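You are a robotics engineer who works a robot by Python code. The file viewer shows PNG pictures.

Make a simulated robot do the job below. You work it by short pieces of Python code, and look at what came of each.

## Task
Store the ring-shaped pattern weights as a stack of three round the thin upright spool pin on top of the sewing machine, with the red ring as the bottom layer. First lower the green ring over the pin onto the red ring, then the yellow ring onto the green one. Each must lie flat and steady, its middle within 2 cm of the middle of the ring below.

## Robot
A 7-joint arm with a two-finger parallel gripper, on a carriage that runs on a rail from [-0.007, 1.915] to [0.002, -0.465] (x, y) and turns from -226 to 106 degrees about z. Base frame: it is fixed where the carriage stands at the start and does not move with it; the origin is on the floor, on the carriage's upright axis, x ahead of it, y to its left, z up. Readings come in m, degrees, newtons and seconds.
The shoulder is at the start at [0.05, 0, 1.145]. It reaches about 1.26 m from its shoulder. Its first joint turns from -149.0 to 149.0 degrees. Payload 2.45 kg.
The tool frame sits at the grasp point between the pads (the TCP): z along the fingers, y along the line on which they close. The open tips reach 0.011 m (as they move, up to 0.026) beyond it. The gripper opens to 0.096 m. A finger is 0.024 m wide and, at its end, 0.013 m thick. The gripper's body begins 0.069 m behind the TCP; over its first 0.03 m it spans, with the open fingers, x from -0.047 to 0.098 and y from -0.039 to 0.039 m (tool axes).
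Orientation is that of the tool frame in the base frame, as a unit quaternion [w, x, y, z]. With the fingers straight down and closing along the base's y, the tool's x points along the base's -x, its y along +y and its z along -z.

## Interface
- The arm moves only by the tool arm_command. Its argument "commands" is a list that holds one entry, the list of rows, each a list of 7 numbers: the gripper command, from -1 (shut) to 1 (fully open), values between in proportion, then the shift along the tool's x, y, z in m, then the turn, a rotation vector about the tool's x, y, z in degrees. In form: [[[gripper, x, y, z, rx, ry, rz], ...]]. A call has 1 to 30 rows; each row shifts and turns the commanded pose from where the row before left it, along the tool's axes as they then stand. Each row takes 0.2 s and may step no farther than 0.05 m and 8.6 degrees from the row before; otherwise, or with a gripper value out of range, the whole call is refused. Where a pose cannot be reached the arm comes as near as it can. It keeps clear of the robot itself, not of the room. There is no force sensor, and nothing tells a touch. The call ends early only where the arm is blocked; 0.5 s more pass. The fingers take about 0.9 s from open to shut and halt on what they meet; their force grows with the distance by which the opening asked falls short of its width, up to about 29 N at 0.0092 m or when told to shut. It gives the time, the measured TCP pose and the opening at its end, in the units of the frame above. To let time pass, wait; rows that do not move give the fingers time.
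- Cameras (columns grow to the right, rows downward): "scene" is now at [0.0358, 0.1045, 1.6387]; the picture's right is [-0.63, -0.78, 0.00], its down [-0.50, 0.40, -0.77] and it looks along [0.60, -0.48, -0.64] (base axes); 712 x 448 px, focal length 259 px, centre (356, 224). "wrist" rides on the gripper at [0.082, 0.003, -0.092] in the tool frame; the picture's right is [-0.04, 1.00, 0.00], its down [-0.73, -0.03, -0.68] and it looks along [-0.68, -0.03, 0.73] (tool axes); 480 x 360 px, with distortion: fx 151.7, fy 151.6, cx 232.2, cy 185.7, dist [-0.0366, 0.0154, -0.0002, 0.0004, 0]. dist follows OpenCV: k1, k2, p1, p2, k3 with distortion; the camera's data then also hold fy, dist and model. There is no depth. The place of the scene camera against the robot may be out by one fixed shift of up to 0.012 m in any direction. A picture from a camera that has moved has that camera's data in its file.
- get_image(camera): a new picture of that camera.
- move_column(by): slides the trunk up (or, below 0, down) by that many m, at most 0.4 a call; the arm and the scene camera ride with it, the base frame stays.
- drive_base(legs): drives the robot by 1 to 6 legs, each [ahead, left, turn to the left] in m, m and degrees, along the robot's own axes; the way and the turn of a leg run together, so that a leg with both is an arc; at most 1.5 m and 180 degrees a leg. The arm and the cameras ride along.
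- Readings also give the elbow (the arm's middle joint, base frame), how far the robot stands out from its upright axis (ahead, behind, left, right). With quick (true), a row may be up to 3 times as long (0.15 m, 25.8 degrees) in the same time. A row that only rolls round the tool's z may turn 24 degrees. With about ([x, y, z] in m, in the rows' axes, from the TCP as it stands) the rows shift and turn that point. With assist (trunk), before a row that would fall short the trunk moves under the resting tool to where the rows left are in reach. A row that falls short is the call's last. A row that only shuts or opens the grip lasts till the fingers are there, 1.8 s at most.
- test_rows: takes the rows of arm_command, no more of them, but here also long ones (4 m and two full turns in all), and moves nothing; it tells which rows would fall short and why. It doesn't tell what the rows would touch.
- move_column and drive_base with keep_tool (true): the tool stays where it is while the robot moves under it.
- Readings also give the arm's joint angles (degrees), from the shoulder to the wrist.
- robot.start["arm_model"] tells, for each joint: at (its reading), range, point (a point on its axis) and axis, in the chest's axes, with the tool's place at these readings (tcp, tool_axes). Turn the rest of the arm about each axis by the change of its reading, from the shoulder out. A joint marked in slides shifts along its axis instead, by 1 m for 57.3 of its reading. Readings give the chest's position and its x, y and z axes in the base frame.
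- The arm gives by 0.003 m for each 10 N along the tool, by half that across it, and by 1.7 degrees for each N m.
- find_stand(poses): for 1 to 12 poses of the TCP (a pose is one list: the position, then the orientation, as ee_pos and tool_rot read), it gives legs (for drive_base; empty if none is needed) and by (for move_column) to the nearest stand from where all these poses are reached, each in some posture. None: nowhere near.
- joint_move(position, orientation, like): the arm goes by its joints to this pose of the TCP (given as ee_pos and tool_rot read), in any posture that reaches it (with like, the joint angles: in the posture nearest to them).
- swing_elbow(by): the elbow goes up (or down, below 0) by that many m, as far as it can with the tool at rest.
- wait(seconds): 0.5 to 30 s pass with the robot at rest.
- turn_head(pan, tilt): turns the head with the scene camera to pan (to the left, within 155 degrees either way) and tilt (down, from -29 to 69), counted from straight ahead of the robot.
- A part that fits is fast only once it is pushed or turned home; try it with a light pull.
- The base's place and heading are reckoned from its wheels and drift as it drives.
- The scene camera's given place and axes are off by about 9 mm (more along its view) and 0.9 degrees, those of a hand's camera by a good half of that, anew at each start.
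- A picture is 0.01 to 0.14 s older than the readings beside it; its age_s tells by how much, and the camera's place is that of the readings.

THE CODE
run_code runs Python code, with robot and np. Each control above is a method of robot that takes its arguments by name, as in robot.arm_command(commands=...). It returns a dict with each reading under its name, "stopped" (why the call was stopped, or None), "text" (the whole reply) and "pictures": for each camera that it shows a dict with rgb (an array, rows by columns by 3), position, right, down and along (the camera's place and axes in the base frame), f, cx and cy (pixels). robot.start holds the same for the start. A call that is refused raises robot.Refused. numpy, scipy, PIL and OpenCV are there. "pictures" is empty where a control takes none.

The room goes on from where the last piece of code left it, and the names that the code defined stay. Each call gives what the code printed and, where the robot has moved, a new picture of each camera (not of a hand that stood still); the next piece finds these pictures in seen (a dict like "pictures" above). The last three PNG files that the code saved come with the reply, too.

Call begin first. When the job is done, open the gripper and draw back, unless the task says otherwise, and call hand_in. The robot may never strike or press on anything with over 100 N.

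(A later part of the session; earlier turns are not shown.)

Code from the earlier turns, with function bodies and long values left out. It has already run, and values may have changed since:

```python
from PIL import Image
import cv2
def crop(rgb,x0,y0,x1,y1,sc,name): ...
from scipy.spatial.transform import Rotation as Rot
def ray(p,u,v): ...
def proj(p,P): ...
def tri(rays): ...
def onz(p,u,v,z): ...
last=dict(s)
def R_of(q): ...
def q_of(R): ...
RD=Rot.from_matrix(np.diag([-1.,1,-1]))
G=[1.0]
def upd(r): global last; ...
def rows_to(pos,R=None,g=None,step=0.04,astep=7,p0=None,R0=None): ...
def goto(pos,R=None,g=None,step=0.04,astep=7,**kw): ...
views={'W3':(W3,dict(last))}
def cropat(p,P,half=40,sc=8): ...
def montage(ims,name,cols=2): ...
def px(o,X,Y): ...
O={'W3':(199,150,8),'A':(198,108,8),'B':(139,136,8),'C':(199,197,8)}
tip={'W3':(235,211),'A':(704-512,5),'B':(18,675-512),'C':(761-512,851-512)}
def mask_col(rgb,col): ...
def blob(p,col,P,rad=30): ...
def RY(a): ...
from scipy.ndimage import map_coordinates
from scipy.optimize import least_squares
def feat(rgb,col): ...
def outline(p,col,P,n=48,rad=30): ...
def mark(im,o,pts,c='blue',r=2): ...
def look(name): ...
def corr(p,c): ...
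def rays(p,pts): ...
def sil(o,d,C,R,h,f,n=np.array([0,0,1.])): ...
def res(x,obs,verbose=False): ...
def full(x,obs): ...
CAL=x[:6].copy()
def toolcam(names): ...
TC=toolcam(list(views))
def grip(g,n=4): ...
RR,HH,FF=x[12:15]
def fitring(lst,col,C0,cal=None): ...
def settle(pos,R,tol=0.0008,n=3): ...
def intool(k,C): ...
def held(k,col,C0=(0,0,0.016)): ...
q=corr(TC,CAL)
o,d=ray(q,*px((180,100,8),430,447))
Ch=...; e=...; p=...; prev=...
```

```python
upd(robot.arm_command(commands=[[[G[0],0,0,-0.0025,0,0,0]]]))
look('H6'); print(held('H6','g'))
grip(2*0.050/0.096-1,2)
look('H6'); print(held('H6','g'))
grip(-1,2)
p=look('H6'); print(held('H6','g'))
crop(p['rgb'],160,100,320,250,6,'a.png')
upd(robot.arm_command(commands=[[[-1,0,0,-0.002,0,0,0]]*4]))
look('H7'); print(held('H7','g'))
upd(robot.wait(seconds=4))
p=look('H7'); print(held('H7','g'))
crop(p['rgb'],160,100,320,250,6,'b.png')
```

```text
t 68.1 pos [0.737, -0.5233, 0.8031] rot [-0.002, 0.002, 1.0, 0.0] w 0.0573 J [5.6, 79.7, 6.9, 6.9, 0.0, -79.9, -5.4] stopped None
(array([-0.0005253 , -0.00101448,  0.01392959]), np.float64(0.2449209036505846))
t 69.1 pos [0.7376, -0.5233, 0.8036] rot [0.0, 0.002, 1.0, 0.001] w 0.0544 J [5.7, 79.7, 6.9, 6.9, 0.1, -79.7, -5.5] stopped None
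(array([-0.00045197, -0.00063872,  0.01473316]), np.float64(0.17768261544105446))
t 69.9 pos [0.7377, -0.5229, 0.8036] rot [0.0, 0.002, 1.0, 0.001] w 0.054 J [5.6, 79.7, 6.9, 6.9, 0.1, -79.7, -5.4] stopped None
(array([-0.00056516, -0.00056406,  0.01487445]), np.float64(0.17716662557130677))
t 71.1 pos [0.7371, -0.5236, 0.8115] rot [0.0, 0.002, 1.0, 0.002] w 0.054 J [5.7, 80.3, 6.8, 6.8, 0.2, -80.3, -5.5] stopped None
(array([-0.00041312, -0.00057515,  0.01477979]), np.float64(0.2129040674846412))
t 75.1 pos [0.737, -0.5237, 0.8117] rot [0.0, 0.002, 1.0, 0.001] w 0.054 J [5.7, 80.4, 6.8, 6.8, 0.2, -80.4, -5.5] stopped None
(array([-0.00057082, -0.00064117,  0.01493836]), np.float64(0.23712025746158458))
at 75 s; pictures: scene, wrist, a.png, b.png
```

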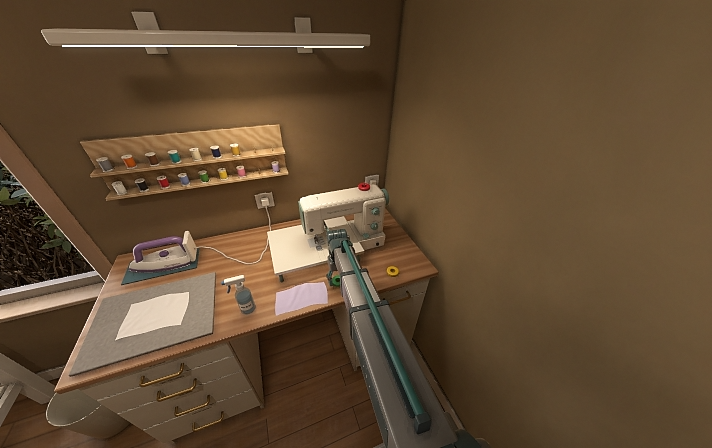

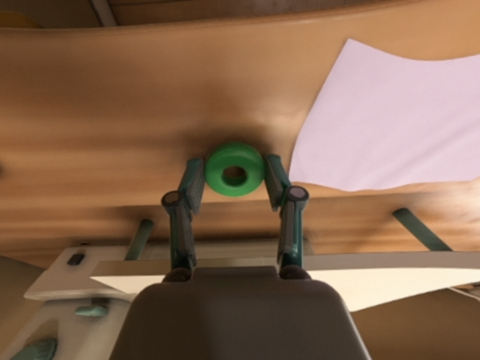

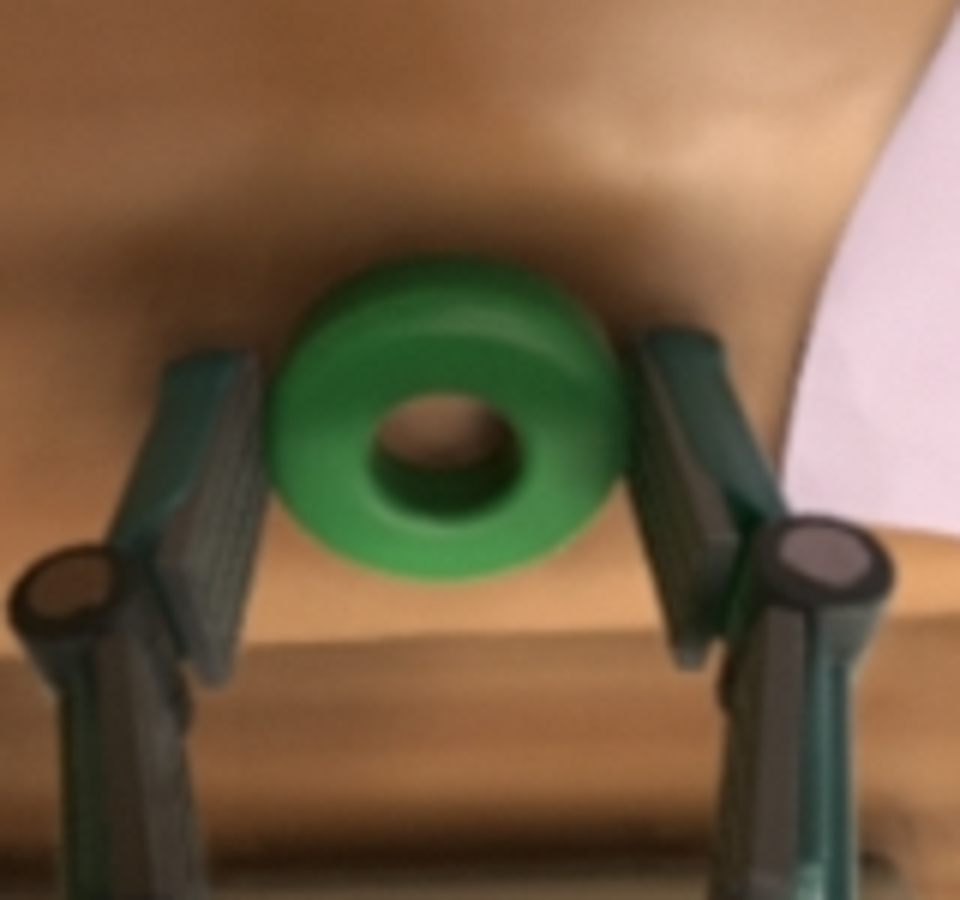

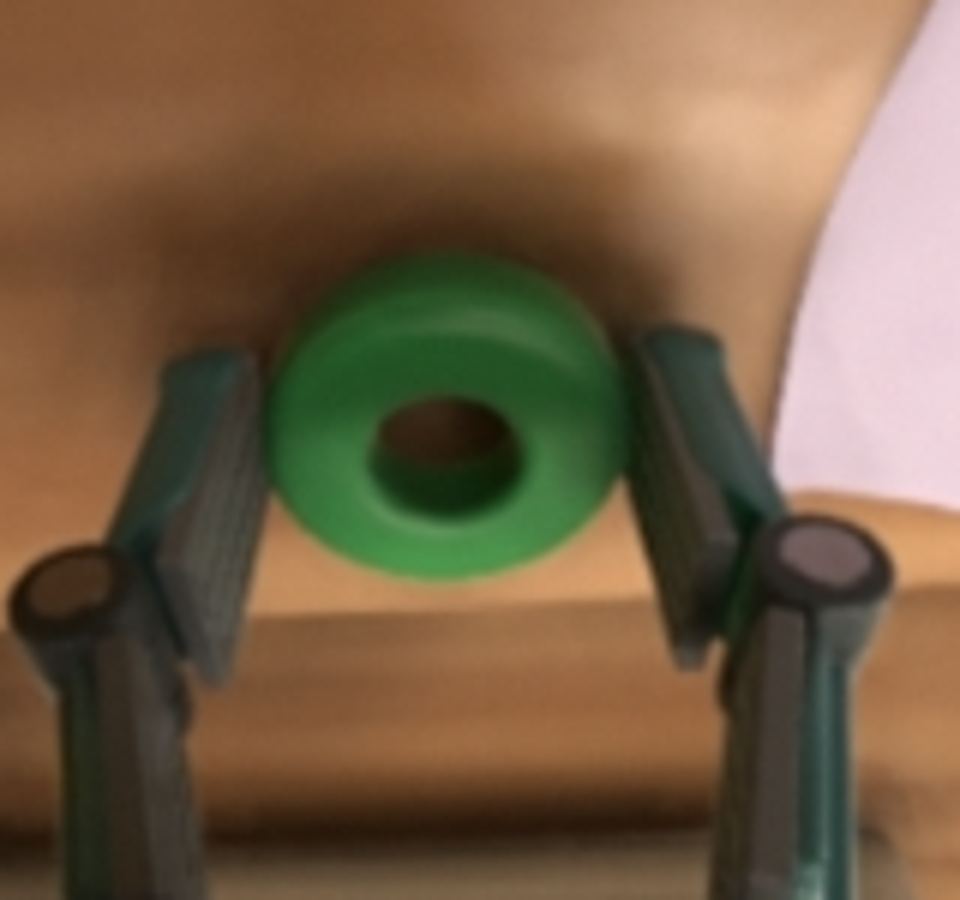

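```python
def chk(col,name='T'):
    p=look(name); C,e=held(name,col); print('  in hand',np.round(C*1000,1),round(e,2)); return p
upd(robot.arm_command(commands=[[[-1,0,0,-0.015,0,0,0],[-1,0,0,0.015,0,0,0]]*2])); chk('g')
upd(robot.arm_command(commands=[[[-1,0,0,0,0,0,7],[-1,0,0,0,0,0,-7]]*2])); chk('g')
upd(robot.arm_command(commands=[[[-1,0.015,-0.015,0,0,0,0],[-1,-0.015,0.015,0,0,0,0]]*2])); chk('g')
upd(robot.arm_command(commands=[[[-1,0,-0.01,-0.028,0,0,5],[-1,0,0,0,0,0,0]]])); p=chk('g')
crop(p['rgb'],160,100,320,250,6,'b.png')
```

```text
t 76.4 pos [0.7362, -0.523, 0.8115] rot [0.0, 0.002, 1.0, 0.002] w 0.054 J [5.7, 80.3, 6.8, 6.8, 0.2, -80.3, -5.5] stopped None
  in hand [-0.4 -0.5 14.8] 0.22
t 77.8 pos [0.7364, -0.5233, 0.8111] rot [0.0, 0.001, 1.0, 0.001] w 0.054 J [5.7, 80.3, 6.8, 6.8, 0.1, -80.4, -5.6] stopped None
  in hand [-0.4 -0.5 14.7] 0.22
t 79.1 pos [0.7373, -0.5252, 0.813] rot [0.0, 0.002, 1.0, 0.001] w 0.054 J [5.8, 80.5, 6.9, 6.9, 0.1, -80.6, -5.7] stopped None
  in hand [-0.3 -0.7 14.7] 0.22
t 80.1 pos [0.7388, -0.5339, 0.8395] rot [0.0, 0.044, 0.999, 0.001] w 0.054 J [6.5, 82.7, 6.8, 6.8, 0.1, -82.7, -1.5] stopped None
  in hand [-0.6 -0.6 14.7] 0.26
at 80 s; pictures: scene, wrist, b.png
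```

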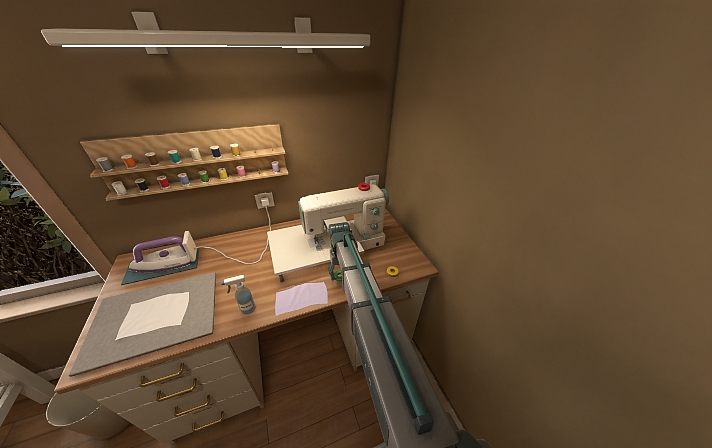

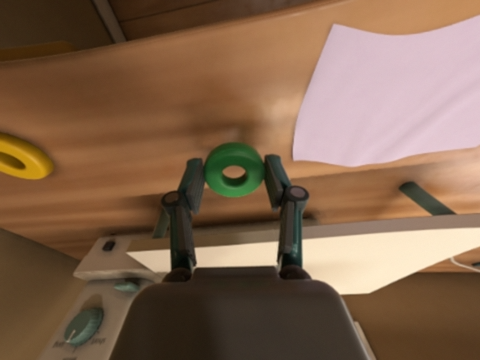

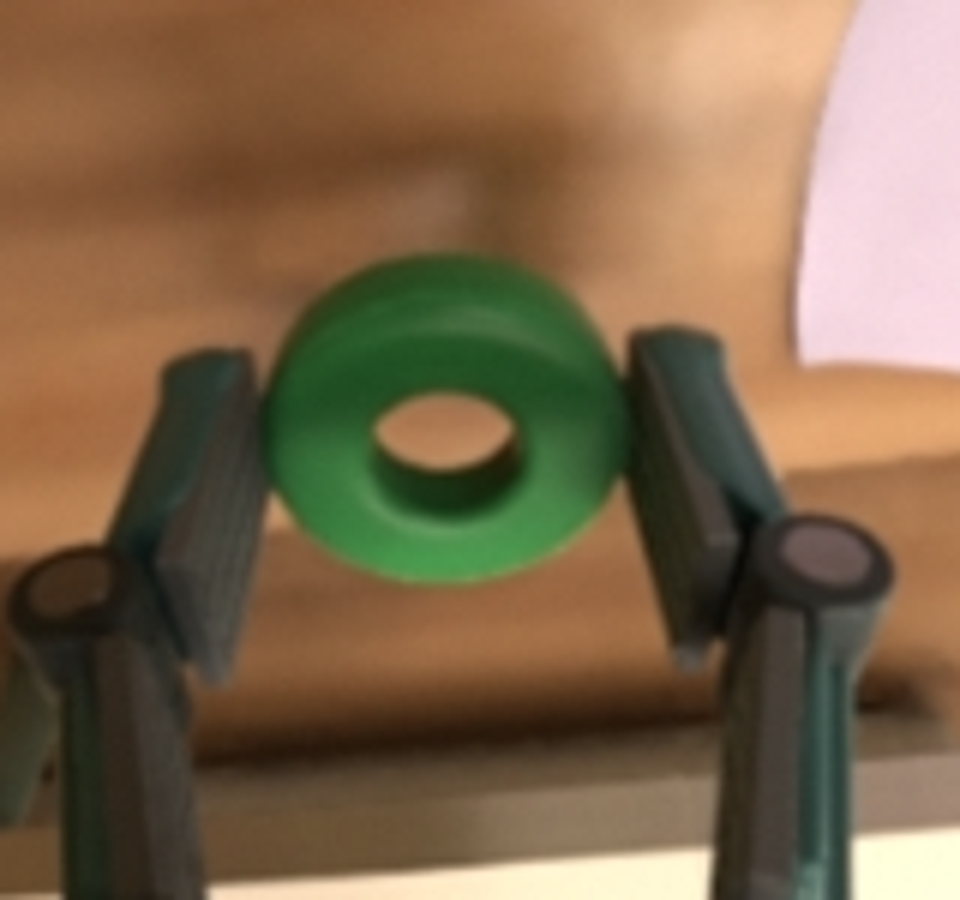

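```python
def smooth(pos,R=None,vmax=0.014,wmax=3.0):
    p0=np.array(last['ee_pos']);R0=R_of(last['tool_rot']);R=R0 if R is None else R
    pos=np.array(pos,float);rv=(R0.inv()*R).as_rotvec()
    n=int(max(4,np.ceil(np.linalg.norm(pos-p0)/vmax*1.57),np.ceil(np.degrees(np.linalg.norm(rv))/wmax*1.57)))
    n=min(n,30)
    u=(1-np.cos(np.linspace(0,np.pi,n+1)))/2; rows=[]
    for i in range(n):
        Ri=R0*Rot.from_rotvec(rv*u[i]); du=u[i+1]-u[i]
        rows.append([float(G[0]),*map(float,Ri.inv().apply((pos-p0)*du)),*map(float,np.degrees(rv*du))])
    r=upd(robot.arm_command(commands=[rows]))
    if r['stopped']: raise RuntimeError(r['text'])
    return r
for P in [[0.745,-0.55,0.90],[0.765,-0.58,0.98],[0.78,-0.63,1.07],[0.80,-0.68,1.155]]:
    smooth(P,RD)
    assert last['width']>0.05
    p=chk('g')
```

```text
t 82.0 pos [0.7444, -0.5495, 0.8987] rot [-0.001, 0.002, 1.0, 0.002] w 0.054 J [7.8, 87.6, 6.9, 6.9, 0.2, -87.6, -7.6] stopped None
  in hand [-0.7 -0.6 14.7] 0.17
t 84.6 pos [0.7638, -0.5794, 0.9788] rot [-0.001, -0.003, 1.0, 0.002] w 0.054 J [9.9, 94.1, 7.6, 7.6, 0.2, -94.2, -10.2] stopped None
  in hand [-0.6 -0.6 14.7] 0.22
t 87.6 pos [0.7788, -0.6309, 1.0721] rot [0.001, 0.002, 1.0, -0.004] w 0.054 J [13.4, 100.9, 8.6, 8.6, -0.3, -100.8, -13.3] stopped None
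  in hand [-1.1 -0.5 15.3] 0.23
t 90.4 pos [0.8013, -0.6795, 1.157] rot [0.0, 0.001, 1.0, 0.001] w 0.054 J [16.7, 106.2, 10.2, 10.2, 0.1, -106.3, -16.5] stopped None
  in hand [-0.9 -0.3 15.2] 0.2
at 90 s; pictures: scene, wrist
```

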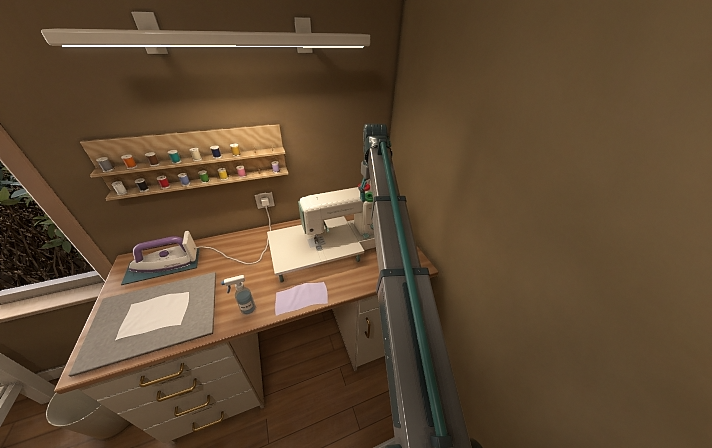

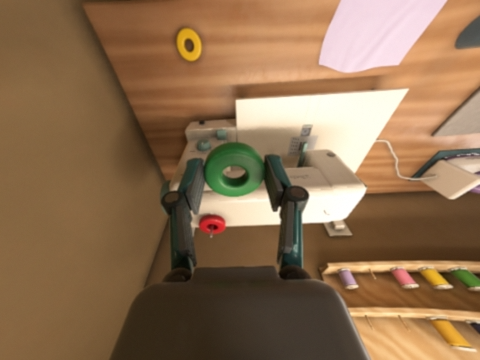

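```python
smooth([0.9825,-0.7315,1.157],RD)
assert last['width']>0.05
upd(robot.wait(seconds=0.5))
p=chk('g','P2')
crop(p['rgb'],160,80,320,230,6,'a.png')
```

```text
t 95.1 pos [0.9801, -0.7303, 1.1559] rot [0.0, 0.002, 1.0, 0.001] w 0.054 J [16.5, 103.1, 15.3, 15.3, 0.1, -103.1, -16.3] stopped None
t 95.6 pos [0.9806, -0.7305, 1.156] rot [0.0, 0.001, 1.0, 0.001] w 0.054 J [16.5, 103.1, 15.4, 15.4, 0.1, -103.1, -16.4] stopped None
  in hand [-0.4 -0.6 14.6] 0.44
at 96 s; pictures: scene, wrist, a.png
```

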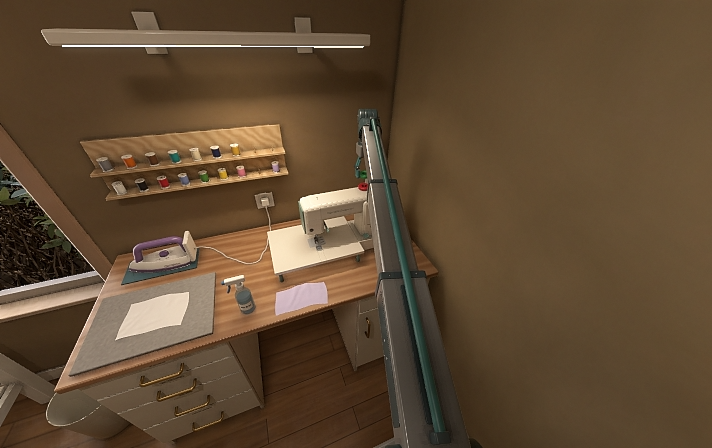

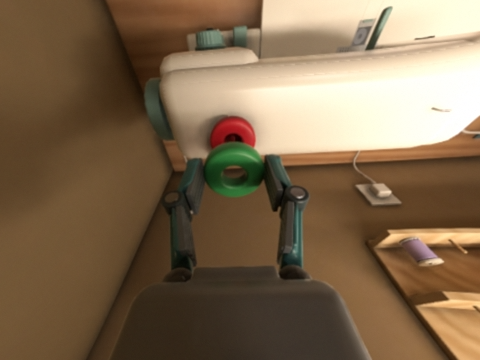

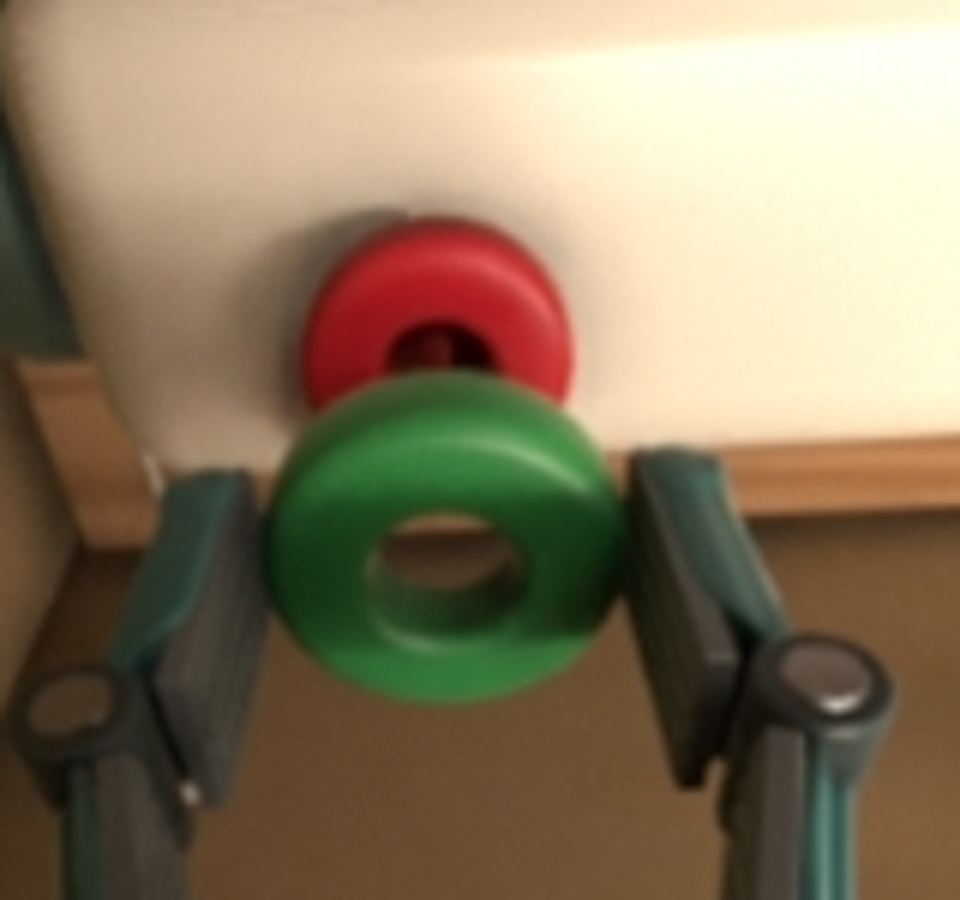

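```python
tp=[ray(corr(views[k][0],CAL),*px(O[k],*v)) for k,v in tip.items()]+[ray(corr(views['P1'][0],CAL),*px((180,100,8),423,381))]
print('pin tip',tri(tp))
def hull(q,C,n=np.array([0,0,1.])):
    t=np.linspace(0,2*np.pi,120,endpoint=False); P=[]
    for a in np.linspace(0,np.pi/2,5):
        for sg in (-1,1):
            r=RR-FF+FF*np.cos(a); z=sg*(HH/2-FF+FF*np.sin(a))
            P.append(np.stack([r*np.cos(t),r*np.sin(t),z+0*t],1))
    uv=proj(q,np.concatenate(P)+C).astype(np.float32)
    return cv2.convexHull(uv)[:,0]
def arcfit(name,col,C0,occ=(),fixz=None,draw=None,rng=3):
    q=corr(TC,CAL); rgb=views[name][0]['rgb']; F=feat(rgb,col); C=np.array(C0,float)
    for it in range(3):
        Hh=hull(q,C); c=Hh.mean(0); pts=[]
        OC=[hull(q,np.array(o_)) for o_ in occ]
        for P in Hh[::2]:
            if any(cv2.pointPolygonTest(h_,(float(P[0]),float(P[1])),True)>-3 for h_ in OC): continue
            d=(P-c)/np.linalg.norm(P-c); rr=np.arange(-rng-1,rng+1,0.1)
            f=map_coordinates(F,[P[1]+rr*d[1],P[0]+rr*d[0]],order=3); g=np.gradient(f); i=np.argmin(g[8:-8])+8
            if -g[i]*10<4: continue
            w=np.clip(-g+0.5*g[i],0,None); w[np.abs(np.arange(len(w))-i)>20]=0
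            pts.append(P+d*(w*rr).sum()/w.sum())
        o,d=rays(q,pts)
        if fixz is None:
            so=least_squares(lambda C:sil(o,d,C,RR,HH,FF),C,loss='cauchy',f_scale=0.4,x_scale=0.001); C=so.x
        else:
            so=least_squares(lambda c2:sil(o,d,np.r_[c2,fixz],RR,HH,FF),C[:2],loss='cauchy',f_scale=0.4,x_scale=0.001); C=np.r_[so.x,fixz]
    if draw:
        im=Image.fromarray(rgb).crop((170,90,300,220)).resize((1040,1040),Image.BICUBIC); mark(im,(170,90,8),pts); mark(im,(170,90,8),hull(q,C),'white',1); im.save(draw)
    return np.round(C,4),round(float(np.median(np.abs(so.fun))),2),len(pts)
def totool(P): return R_of(last['tool_rot']).inv().apply(np.array(P)-np.array(last['ee_pos']))
Pr=np.array([0.9826,-0.7317,1.0778]); Cg=np.array([-0.0005,-0.0006,0.0148])
print('pred',totool(Pr)); print(arcfit('P2','r',totool(Pr),[Cg],draw='a.png')); print(arcfit('P2','r',totool(Pr),[Cg],fixz=totool(Pr)[2]))
```

```text
pin tip (array([ 0.98267565, -0.73144114,  1.10477913]), [0.0003, 0.0009, 0.0006, 0.0011, 0.0002])
pred [-0.00200255 -0.00135239  0.07819745]
(array([-0.0009, -0.0008,  0.0765]), 0.14, 37)
(array([-0.0014, -0.0008,  0.0782]), 0.13, 37)
at 96 s; pictures: a.png
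```

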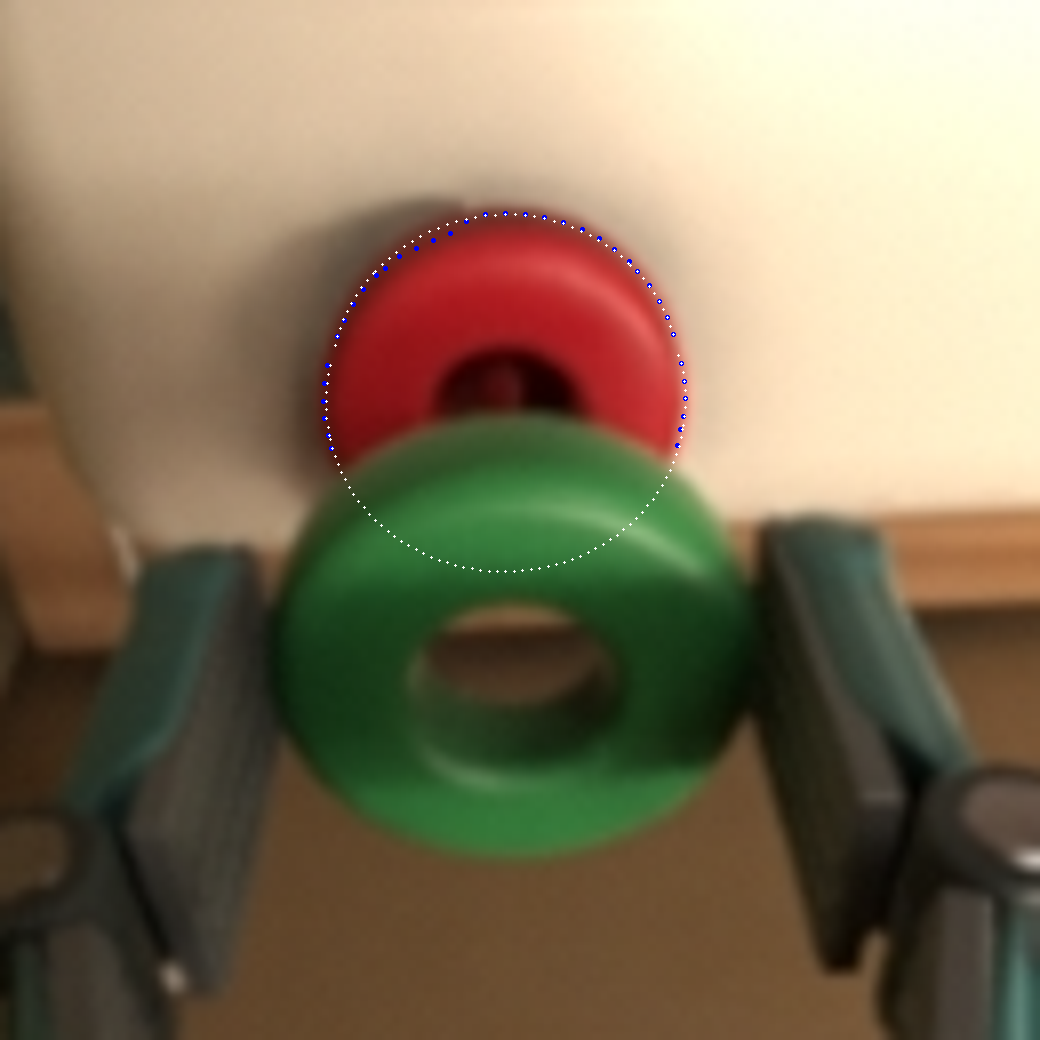

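```python
def down(dz,dx=0,dy=0,st=0.004):
    n=max(1,int(np.ceil(abs(dz)/st)))
    r=upd(robot.arm_command(commands=[[[G[0],dx/n,dy/n,dz/n,0,0,0]]*n]))
    if r['stopped']: raise RuntimeError(r['text'])
down(0.024,-0.0007,-0.0002)
chk('g','P3'); print('pred',totool(Pr)); a=arcfit('P3','r',totool(Pr),[Cg],fixz=totool(Pr)[2],draw='a.png'); print(a)
assert np.linalg.norm(a[0][:2]-Cg[:2])<0.004
down(0.018)
p=chk('g','P4'); print('pred',totool(Pr)); print(arcfit('P4','r',totool(Pr),[Cg],fixz=totool(Pr)[2],draw='b.png'))
```

```text
t 97.2 pos [0.9833, -0.7302, 1.1295] rot [0.0, 0.001, 1.0, 0.001] w 0.054 J [16.5, 101.8, 15.2, 15.2, 0.1, -101.8, -16.3] stopped None
  in hand [ 0.6 -0.6 13.7] 0.22
pred [ 0.0006969  -0.00160479  0.0516969 ]
(array([ 0.0004, -0.0016,  0.0517]), 0.14, 30)
t 98.7 pos [0.9813, -0.7309, 1.1121] rot [0.0, 0.001, 1.0, 0.001] w 0.054 J [16.5, 100.8, 15.1, 15.1, 0.1, -100.7, -16.3] stopped None
  in hand [ 0.2 -0.6 14.1] 0.33
pred [-0.00130167 -0.000866    0.03429833]
(array([-0.0003, -0.0017,  0.0343]), 0.13, 24)
at 99 s; pictures: scene, wrist, a.png, b.png
```

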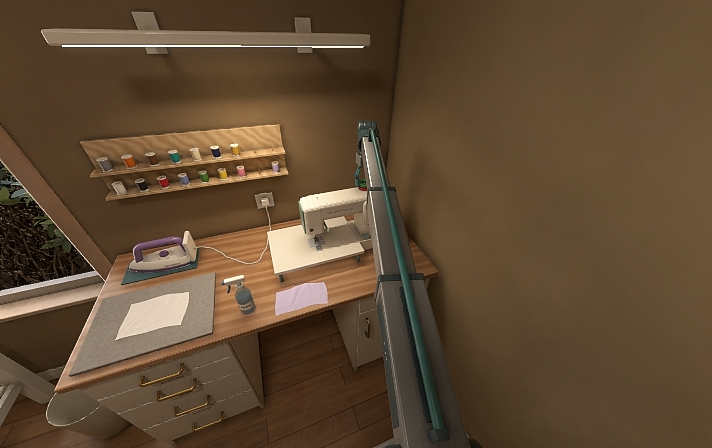

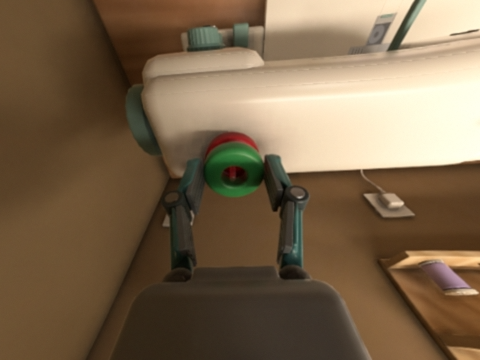

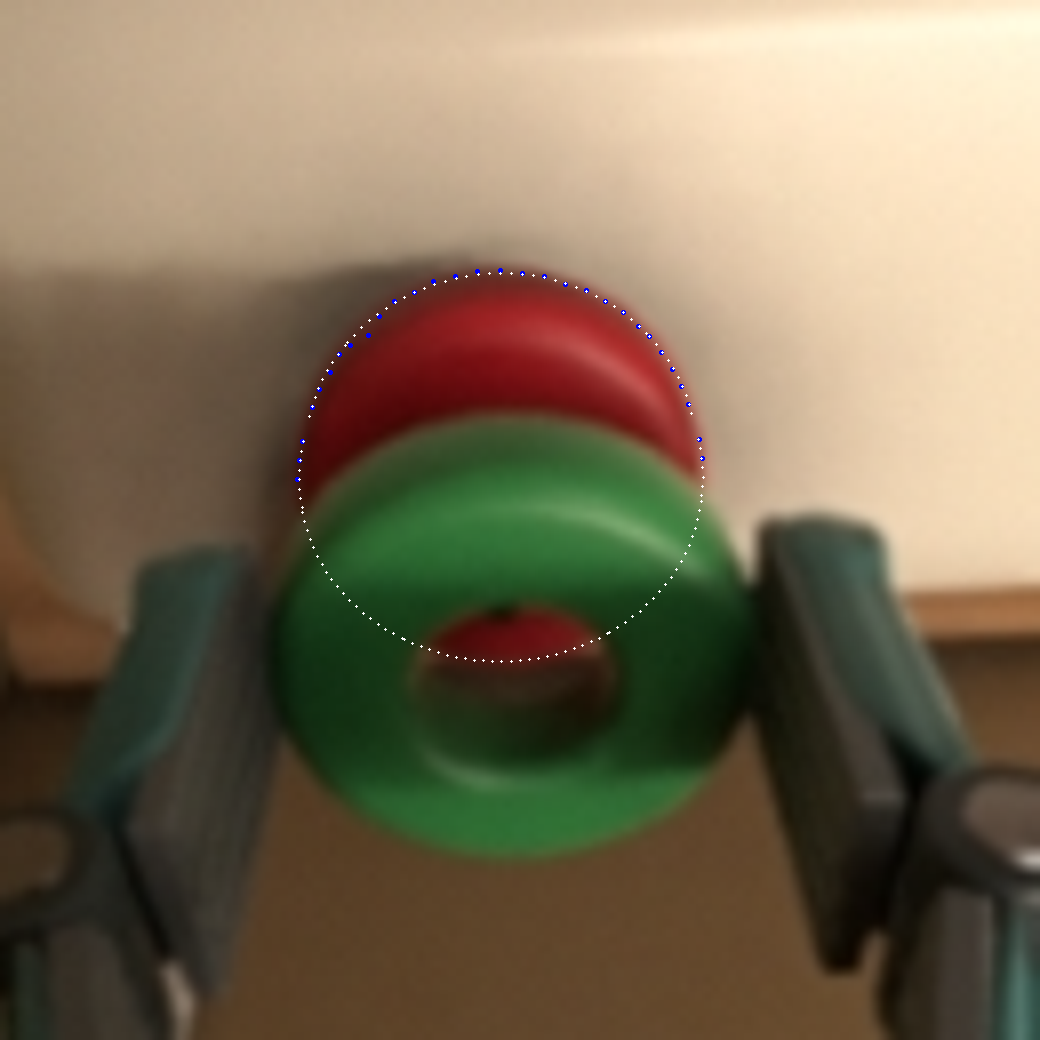

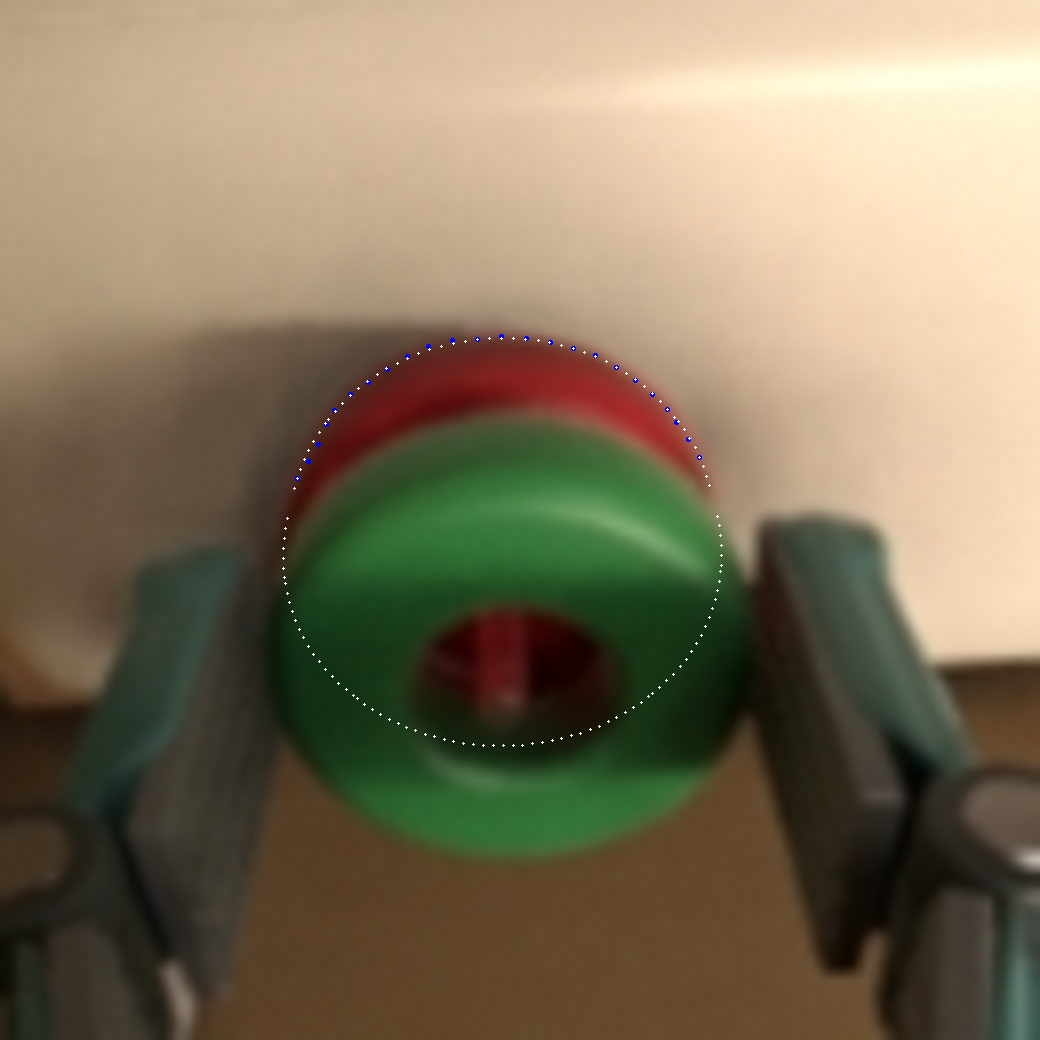

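```python
down(0.003,0,-0.001)
for i in range(5):
    look('P5'); a=arcfit('P5','r',[-0.0005,-0.0007,0.031],[Cg],fixz=0.030); print(round(totool(Pr)[2],4),a)
    if i>0 and prevx-a[0][0]<0.0003: break
    prevx=a[0][0]
    if i<4: down(0.001)
p=chk('g','P5'); crop(p['rgb'],170,90,300,220,8,'a.png')
```

```text
t 99.4 pos [0.982, -0.732, 1.1097] rot [0.0, 0.001, 1.0, 0.001] w 0.054 J [16.5, 100.6, 15.1, 15.1, 0.1, -100.6, -16.4] stopped None
0.0319 (array([ 0.0002, -0.0007,  0.03  ]), 0.14, 24)
t 100.1 pos [0.9821, -0.7324, 1.1087] rot [0.0, 0.001, 1.0, 0.001] w 0.054 J [16.5, 100.5, 15.1, 15.1, 0.1, -100.5, -16.4] stopped None
0.0309 (array([ 0.0008, -0.0003,  0.03  ]), 0.17, 25)
  in hand [ 0.1 -0.5 14.1] 0.27
at 100 s; pictures: scene, wrist, a.png
```

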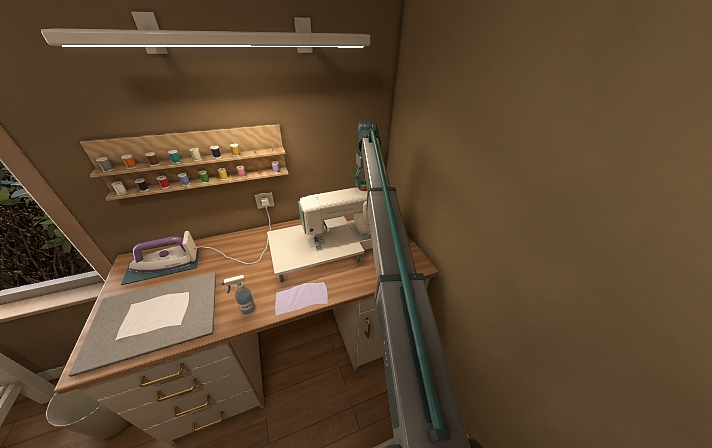

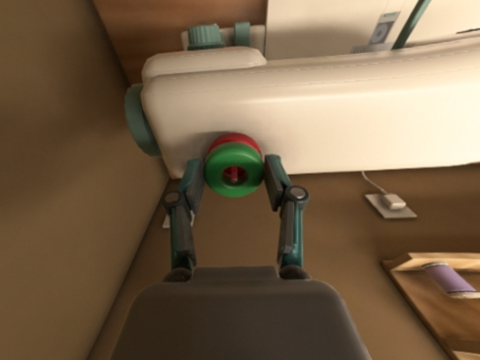

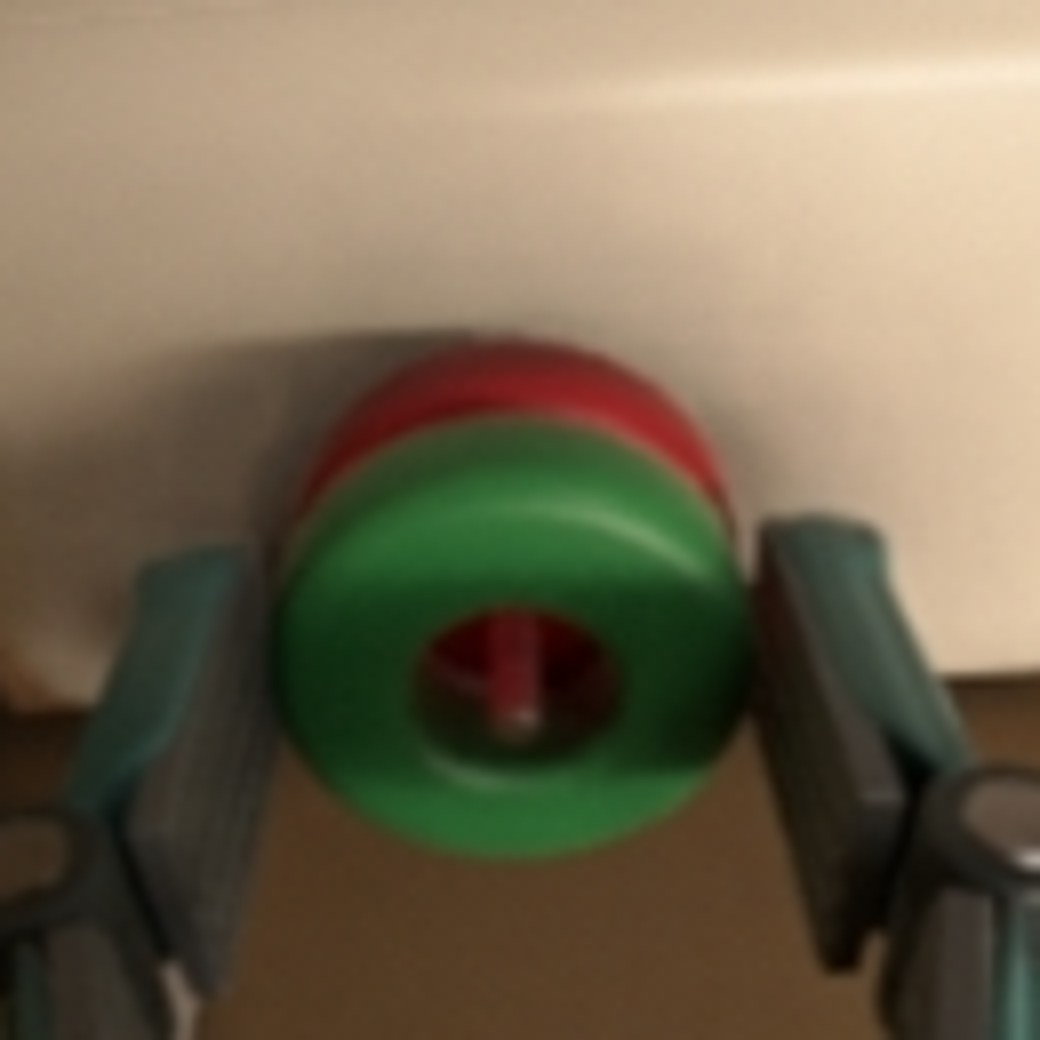

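```python
for i in range(2):
    down(0.001)
    look('P5'); a=arcfit('P5','r',[-0.0005,-0.0007,0.031],[Cg],fixz=0.030); print(round(totool(Pr)[2],4),a)
p=chk('g','P5'); crop(p['rgb'],170,90,300,220,8,'a.png')
```

```text
t 100.8 pos [0.982, -0.7315, 1.1076] rot [0.0, 0.001, 1.0, 0.001] w 0.054 J [16.5, 100.5, 15.1, 15.1, 0.1, -100.5, -16.4] stopped None
0.0298 (array([-0.0001, -0.0005,  0.03  ]), 0.13, 23)
t 101.1 pos [0.9822, -0.7316, 1.1073] rot [0.0, 0.001, 1.0, 0.001] w 0.054 J [16.5, 100.5, 15.1, 15.1, 0.1, -100.5, -16.4] stopped None
0.0295 (array([ 0.    , -0.0004,  0.03  ]), 0.12, 23)
  in hand [-0.1 -0.5 14.3] 0.22
at 101 s; pictures: scene, wrist, a.png
```

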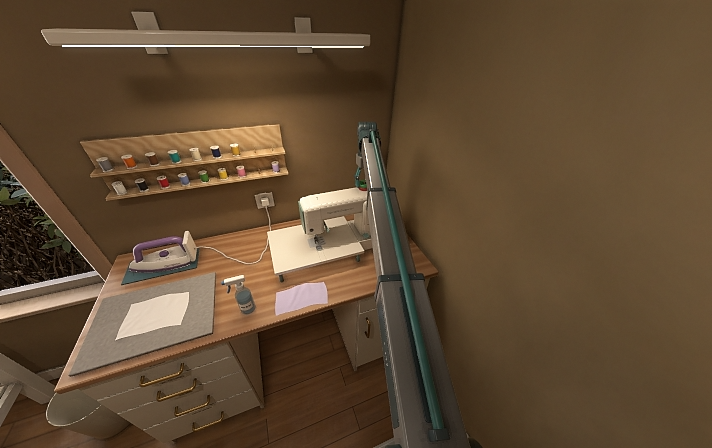

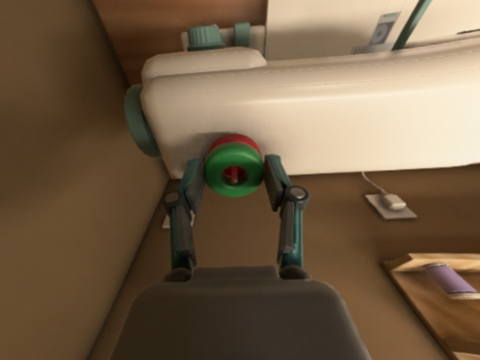

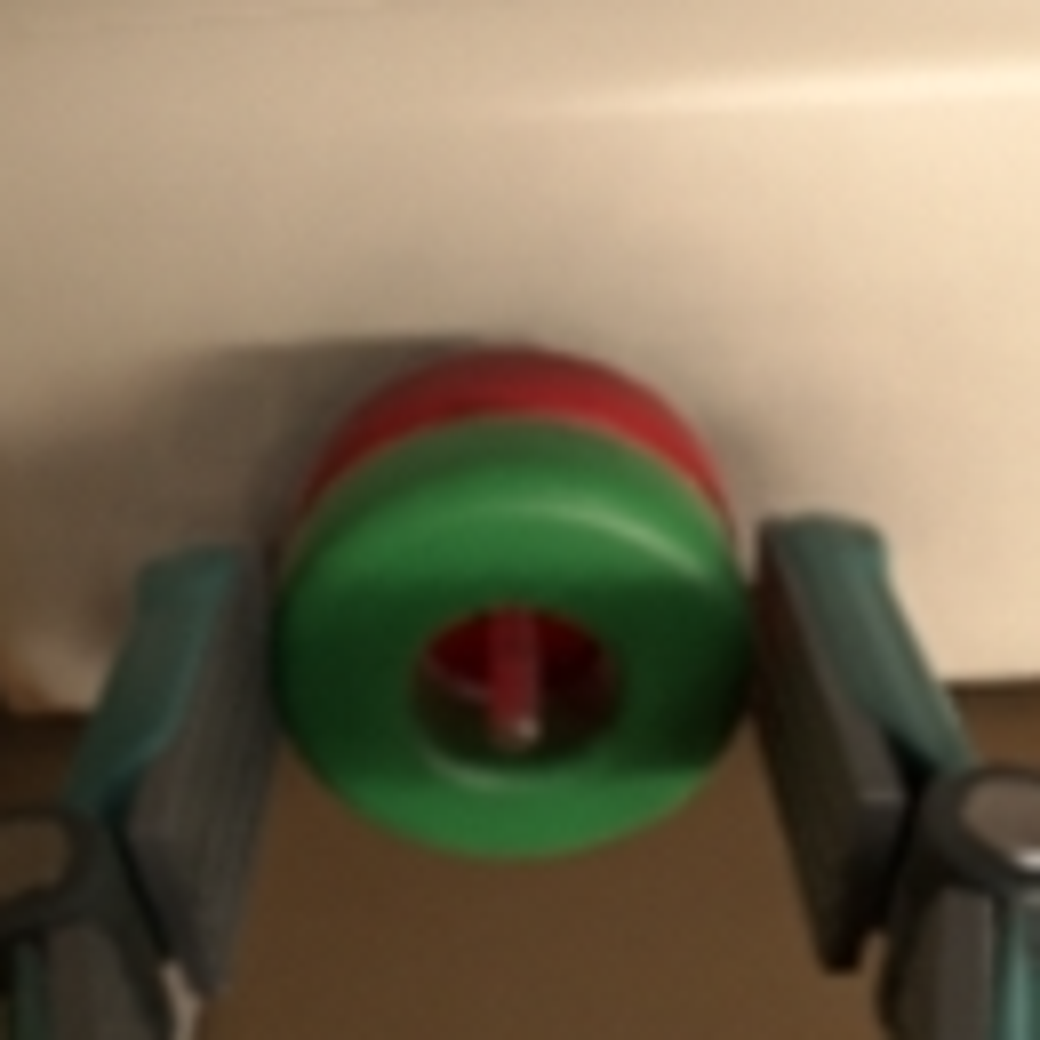

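```python
grip(2*0.058/0.096-1,3)
grip(2*0.072/0.096-1,2)
down(-0.05,st=0.01)
p=look('Q1'); print(fitring(['Q1'],'g',[0.9826,-0.7317,1.092]))
crop(p['rgb'],170,90,300,220,8,'a.png')
goto([0.86,-0.73,1.14],RD,step=0.03)
p=look('Q2'); print(fitring(['Q2'],'g',[0.9826,-0.7317,1.092]))
im,o=cropat(p,[0.9826,-0.7317,1.09],32,14); im.save('b.png'); print(o)
```

```text
t 102.1 pos [0.9834, -0.7331, 1.1084] rot [0.0, -0.005, 1.0, 0.001] w 0.0574 J [16.6, 100.5, 15.1, 15.1, 0.1, -100.5, -16.9] stopped None
t 103.1 pos [0.9834, -0.7331, 1.1083] rot [0.0, -0.005, 1.0, 0.001] w 0.0716 J [16.6, 100.5, 15.1, 15.1, 0.1, -100.5, -16.9] stopped None
t 104.6 pos [0.9819, -0.7327, 1.1574] rot [0.0, -0.005, 1.0, 0.001] w 0.0716 J [16.5, 103.2, 15.4, 15.4, 0.1, -103.2, -16.9] stopped None
(array([ 0.98360981, -0.73198236,  1.09093324]), np.float64(0.11202057318968532))
t 106.2 pos [0.8587, -0.7266, 1.1423] rot [0.001, 0.001, 1.0, 0.0] w 0.0716 J [18.6, 104.1, 12.0, 12.0, 0.1, -104.0, -18.5] stopped None
(array([ 0.9837978 , -0.73167783,  1.09095001]), np.float64(0.11183795724301909))
(201, 186, 14)
at 106 s; pictures: scene, wrist, a.png, b.png
```

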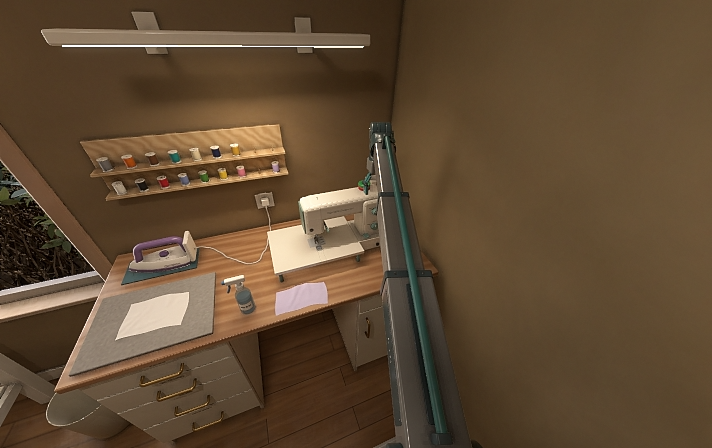

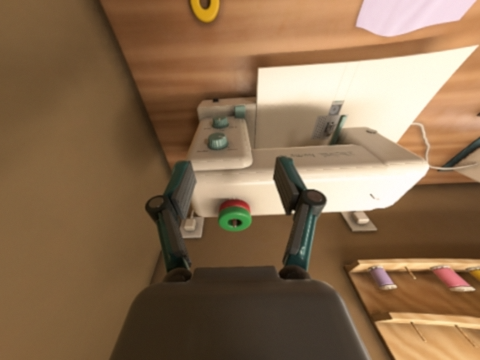

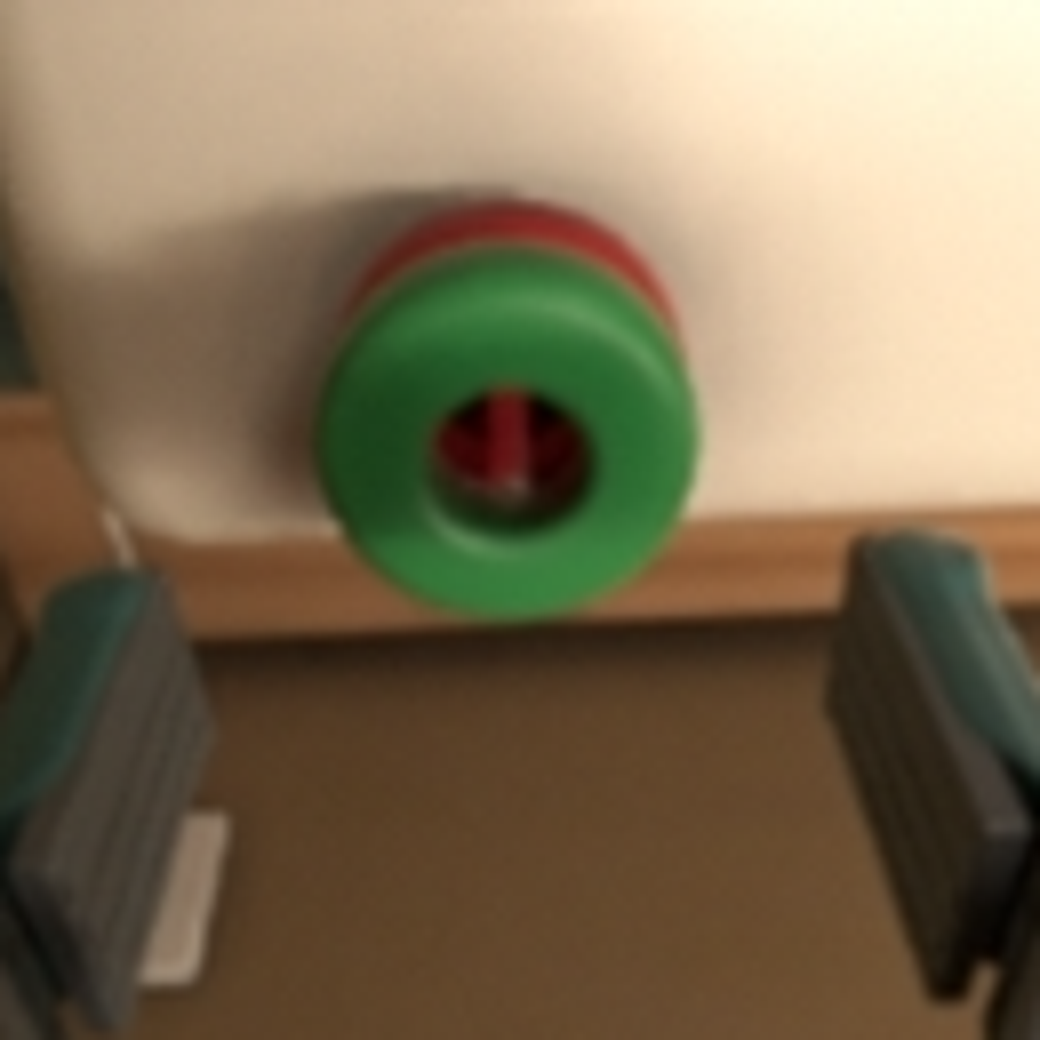

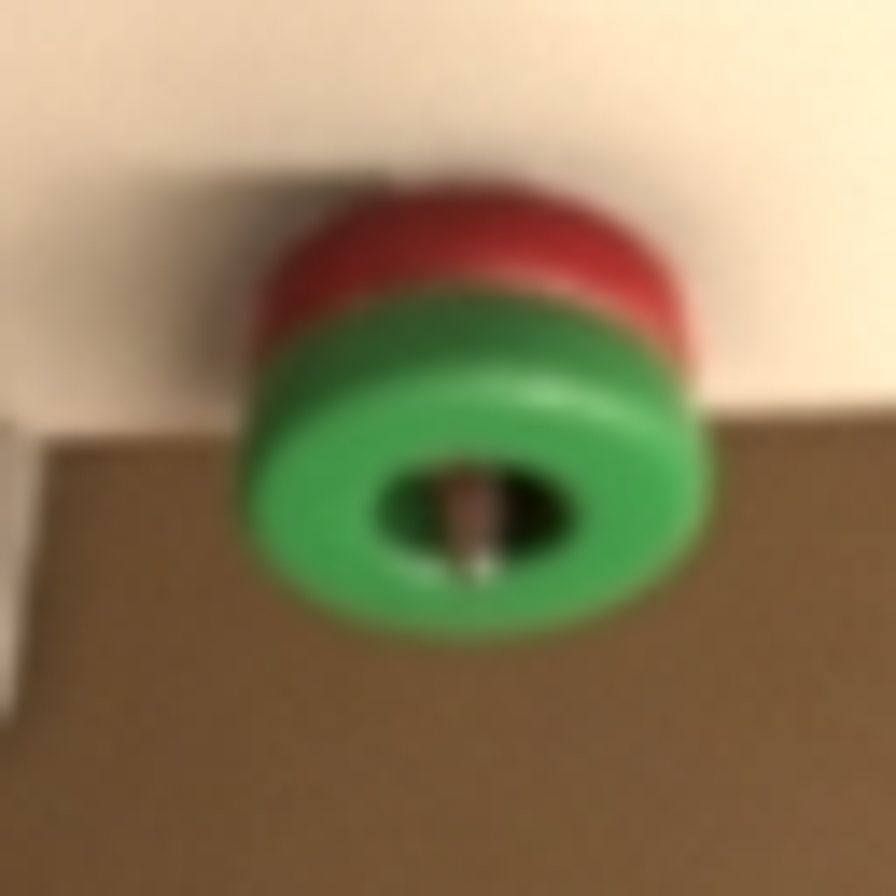

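```python
goto([0.73,-0.76,1.12],RD,g=2*0.068/0.096-1)
goto([0.66,-0.773,0.88],RD)
upd(robot.wait(seconds=0.5)); look('Y1')
goto([0.711,-0.773,0.85],RD,step=0.02)
upd(robot.wait(seconds=0.5)); p=look('Y2')
Py0=[0.711,-0.773,0.787]
print(fitring(['Y1'],'y',Py0),fitring(['Y2'],'y',Py0),fitring(['Y1','Y2'],'y',Py0))
ims=[]
for k in ['Y1','Y2']:
    im,o=cropat(views[k][0],Py0,36,8); mark(im,o,outline(views[k][0],'y',Py0)); ims.append(im)
montage(ims,'a.png')
```

```text
t 107.5 pos [0.7324, -0.7593, 1.1158] rot [0.001, 0.002, 1.0, 0.0] w 0.0678 J [24.2, 104.1, 8.8, 8.8, 0.1, -104.0, -23.9] stopped None
t 109.4 pos [0.6573, -0.7766, 0.8805] rot [0.001, 0.002, 1.0, 0.0] w 0.0678 J [27.9, 86.0, 6.5, 6.5, 0.1, -86.0, -27.7] stopped None
t 109.9 pos [0.6571, -0.7767, 0.8805] rot [0.0, 0.002, 1.0, 0.0] w 0.0678 J [27.9, 86.0, 6.5, 6.5, 0.1, -86.0, -27.7] stopped None
t 111.3 pos [0.711, -0.7713, 0.8511] rot [-0.002, -0.002, 1.0, 0.001] w 0.0678 J [25.6, 83.9, 7.9, 7.9, 0.0, -84.0, -25.8] stopped None
t 111.8 pos [0.7109, -0.7713, 0.851] rot [-0.001, -0.002, 1.0, 0.001] w 0.0678 J [25.6, 83.9, 7.9, 7.9, 0.0, -84.0, -25.8] stopped None
(array([ 0.71289581, -0.77182194,  0.78748356]), np.float64(0.1341309210274504)) (array([ 0.71248847, -0.77131678,  0.79023708]), np.float64(0.15358826887801003)) (array([ 0.71268987, -0.77138997,  0.78956788]), np.float64(0.2835885287079849))
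at 112 s; pictures: scene, wrist, a.png
```

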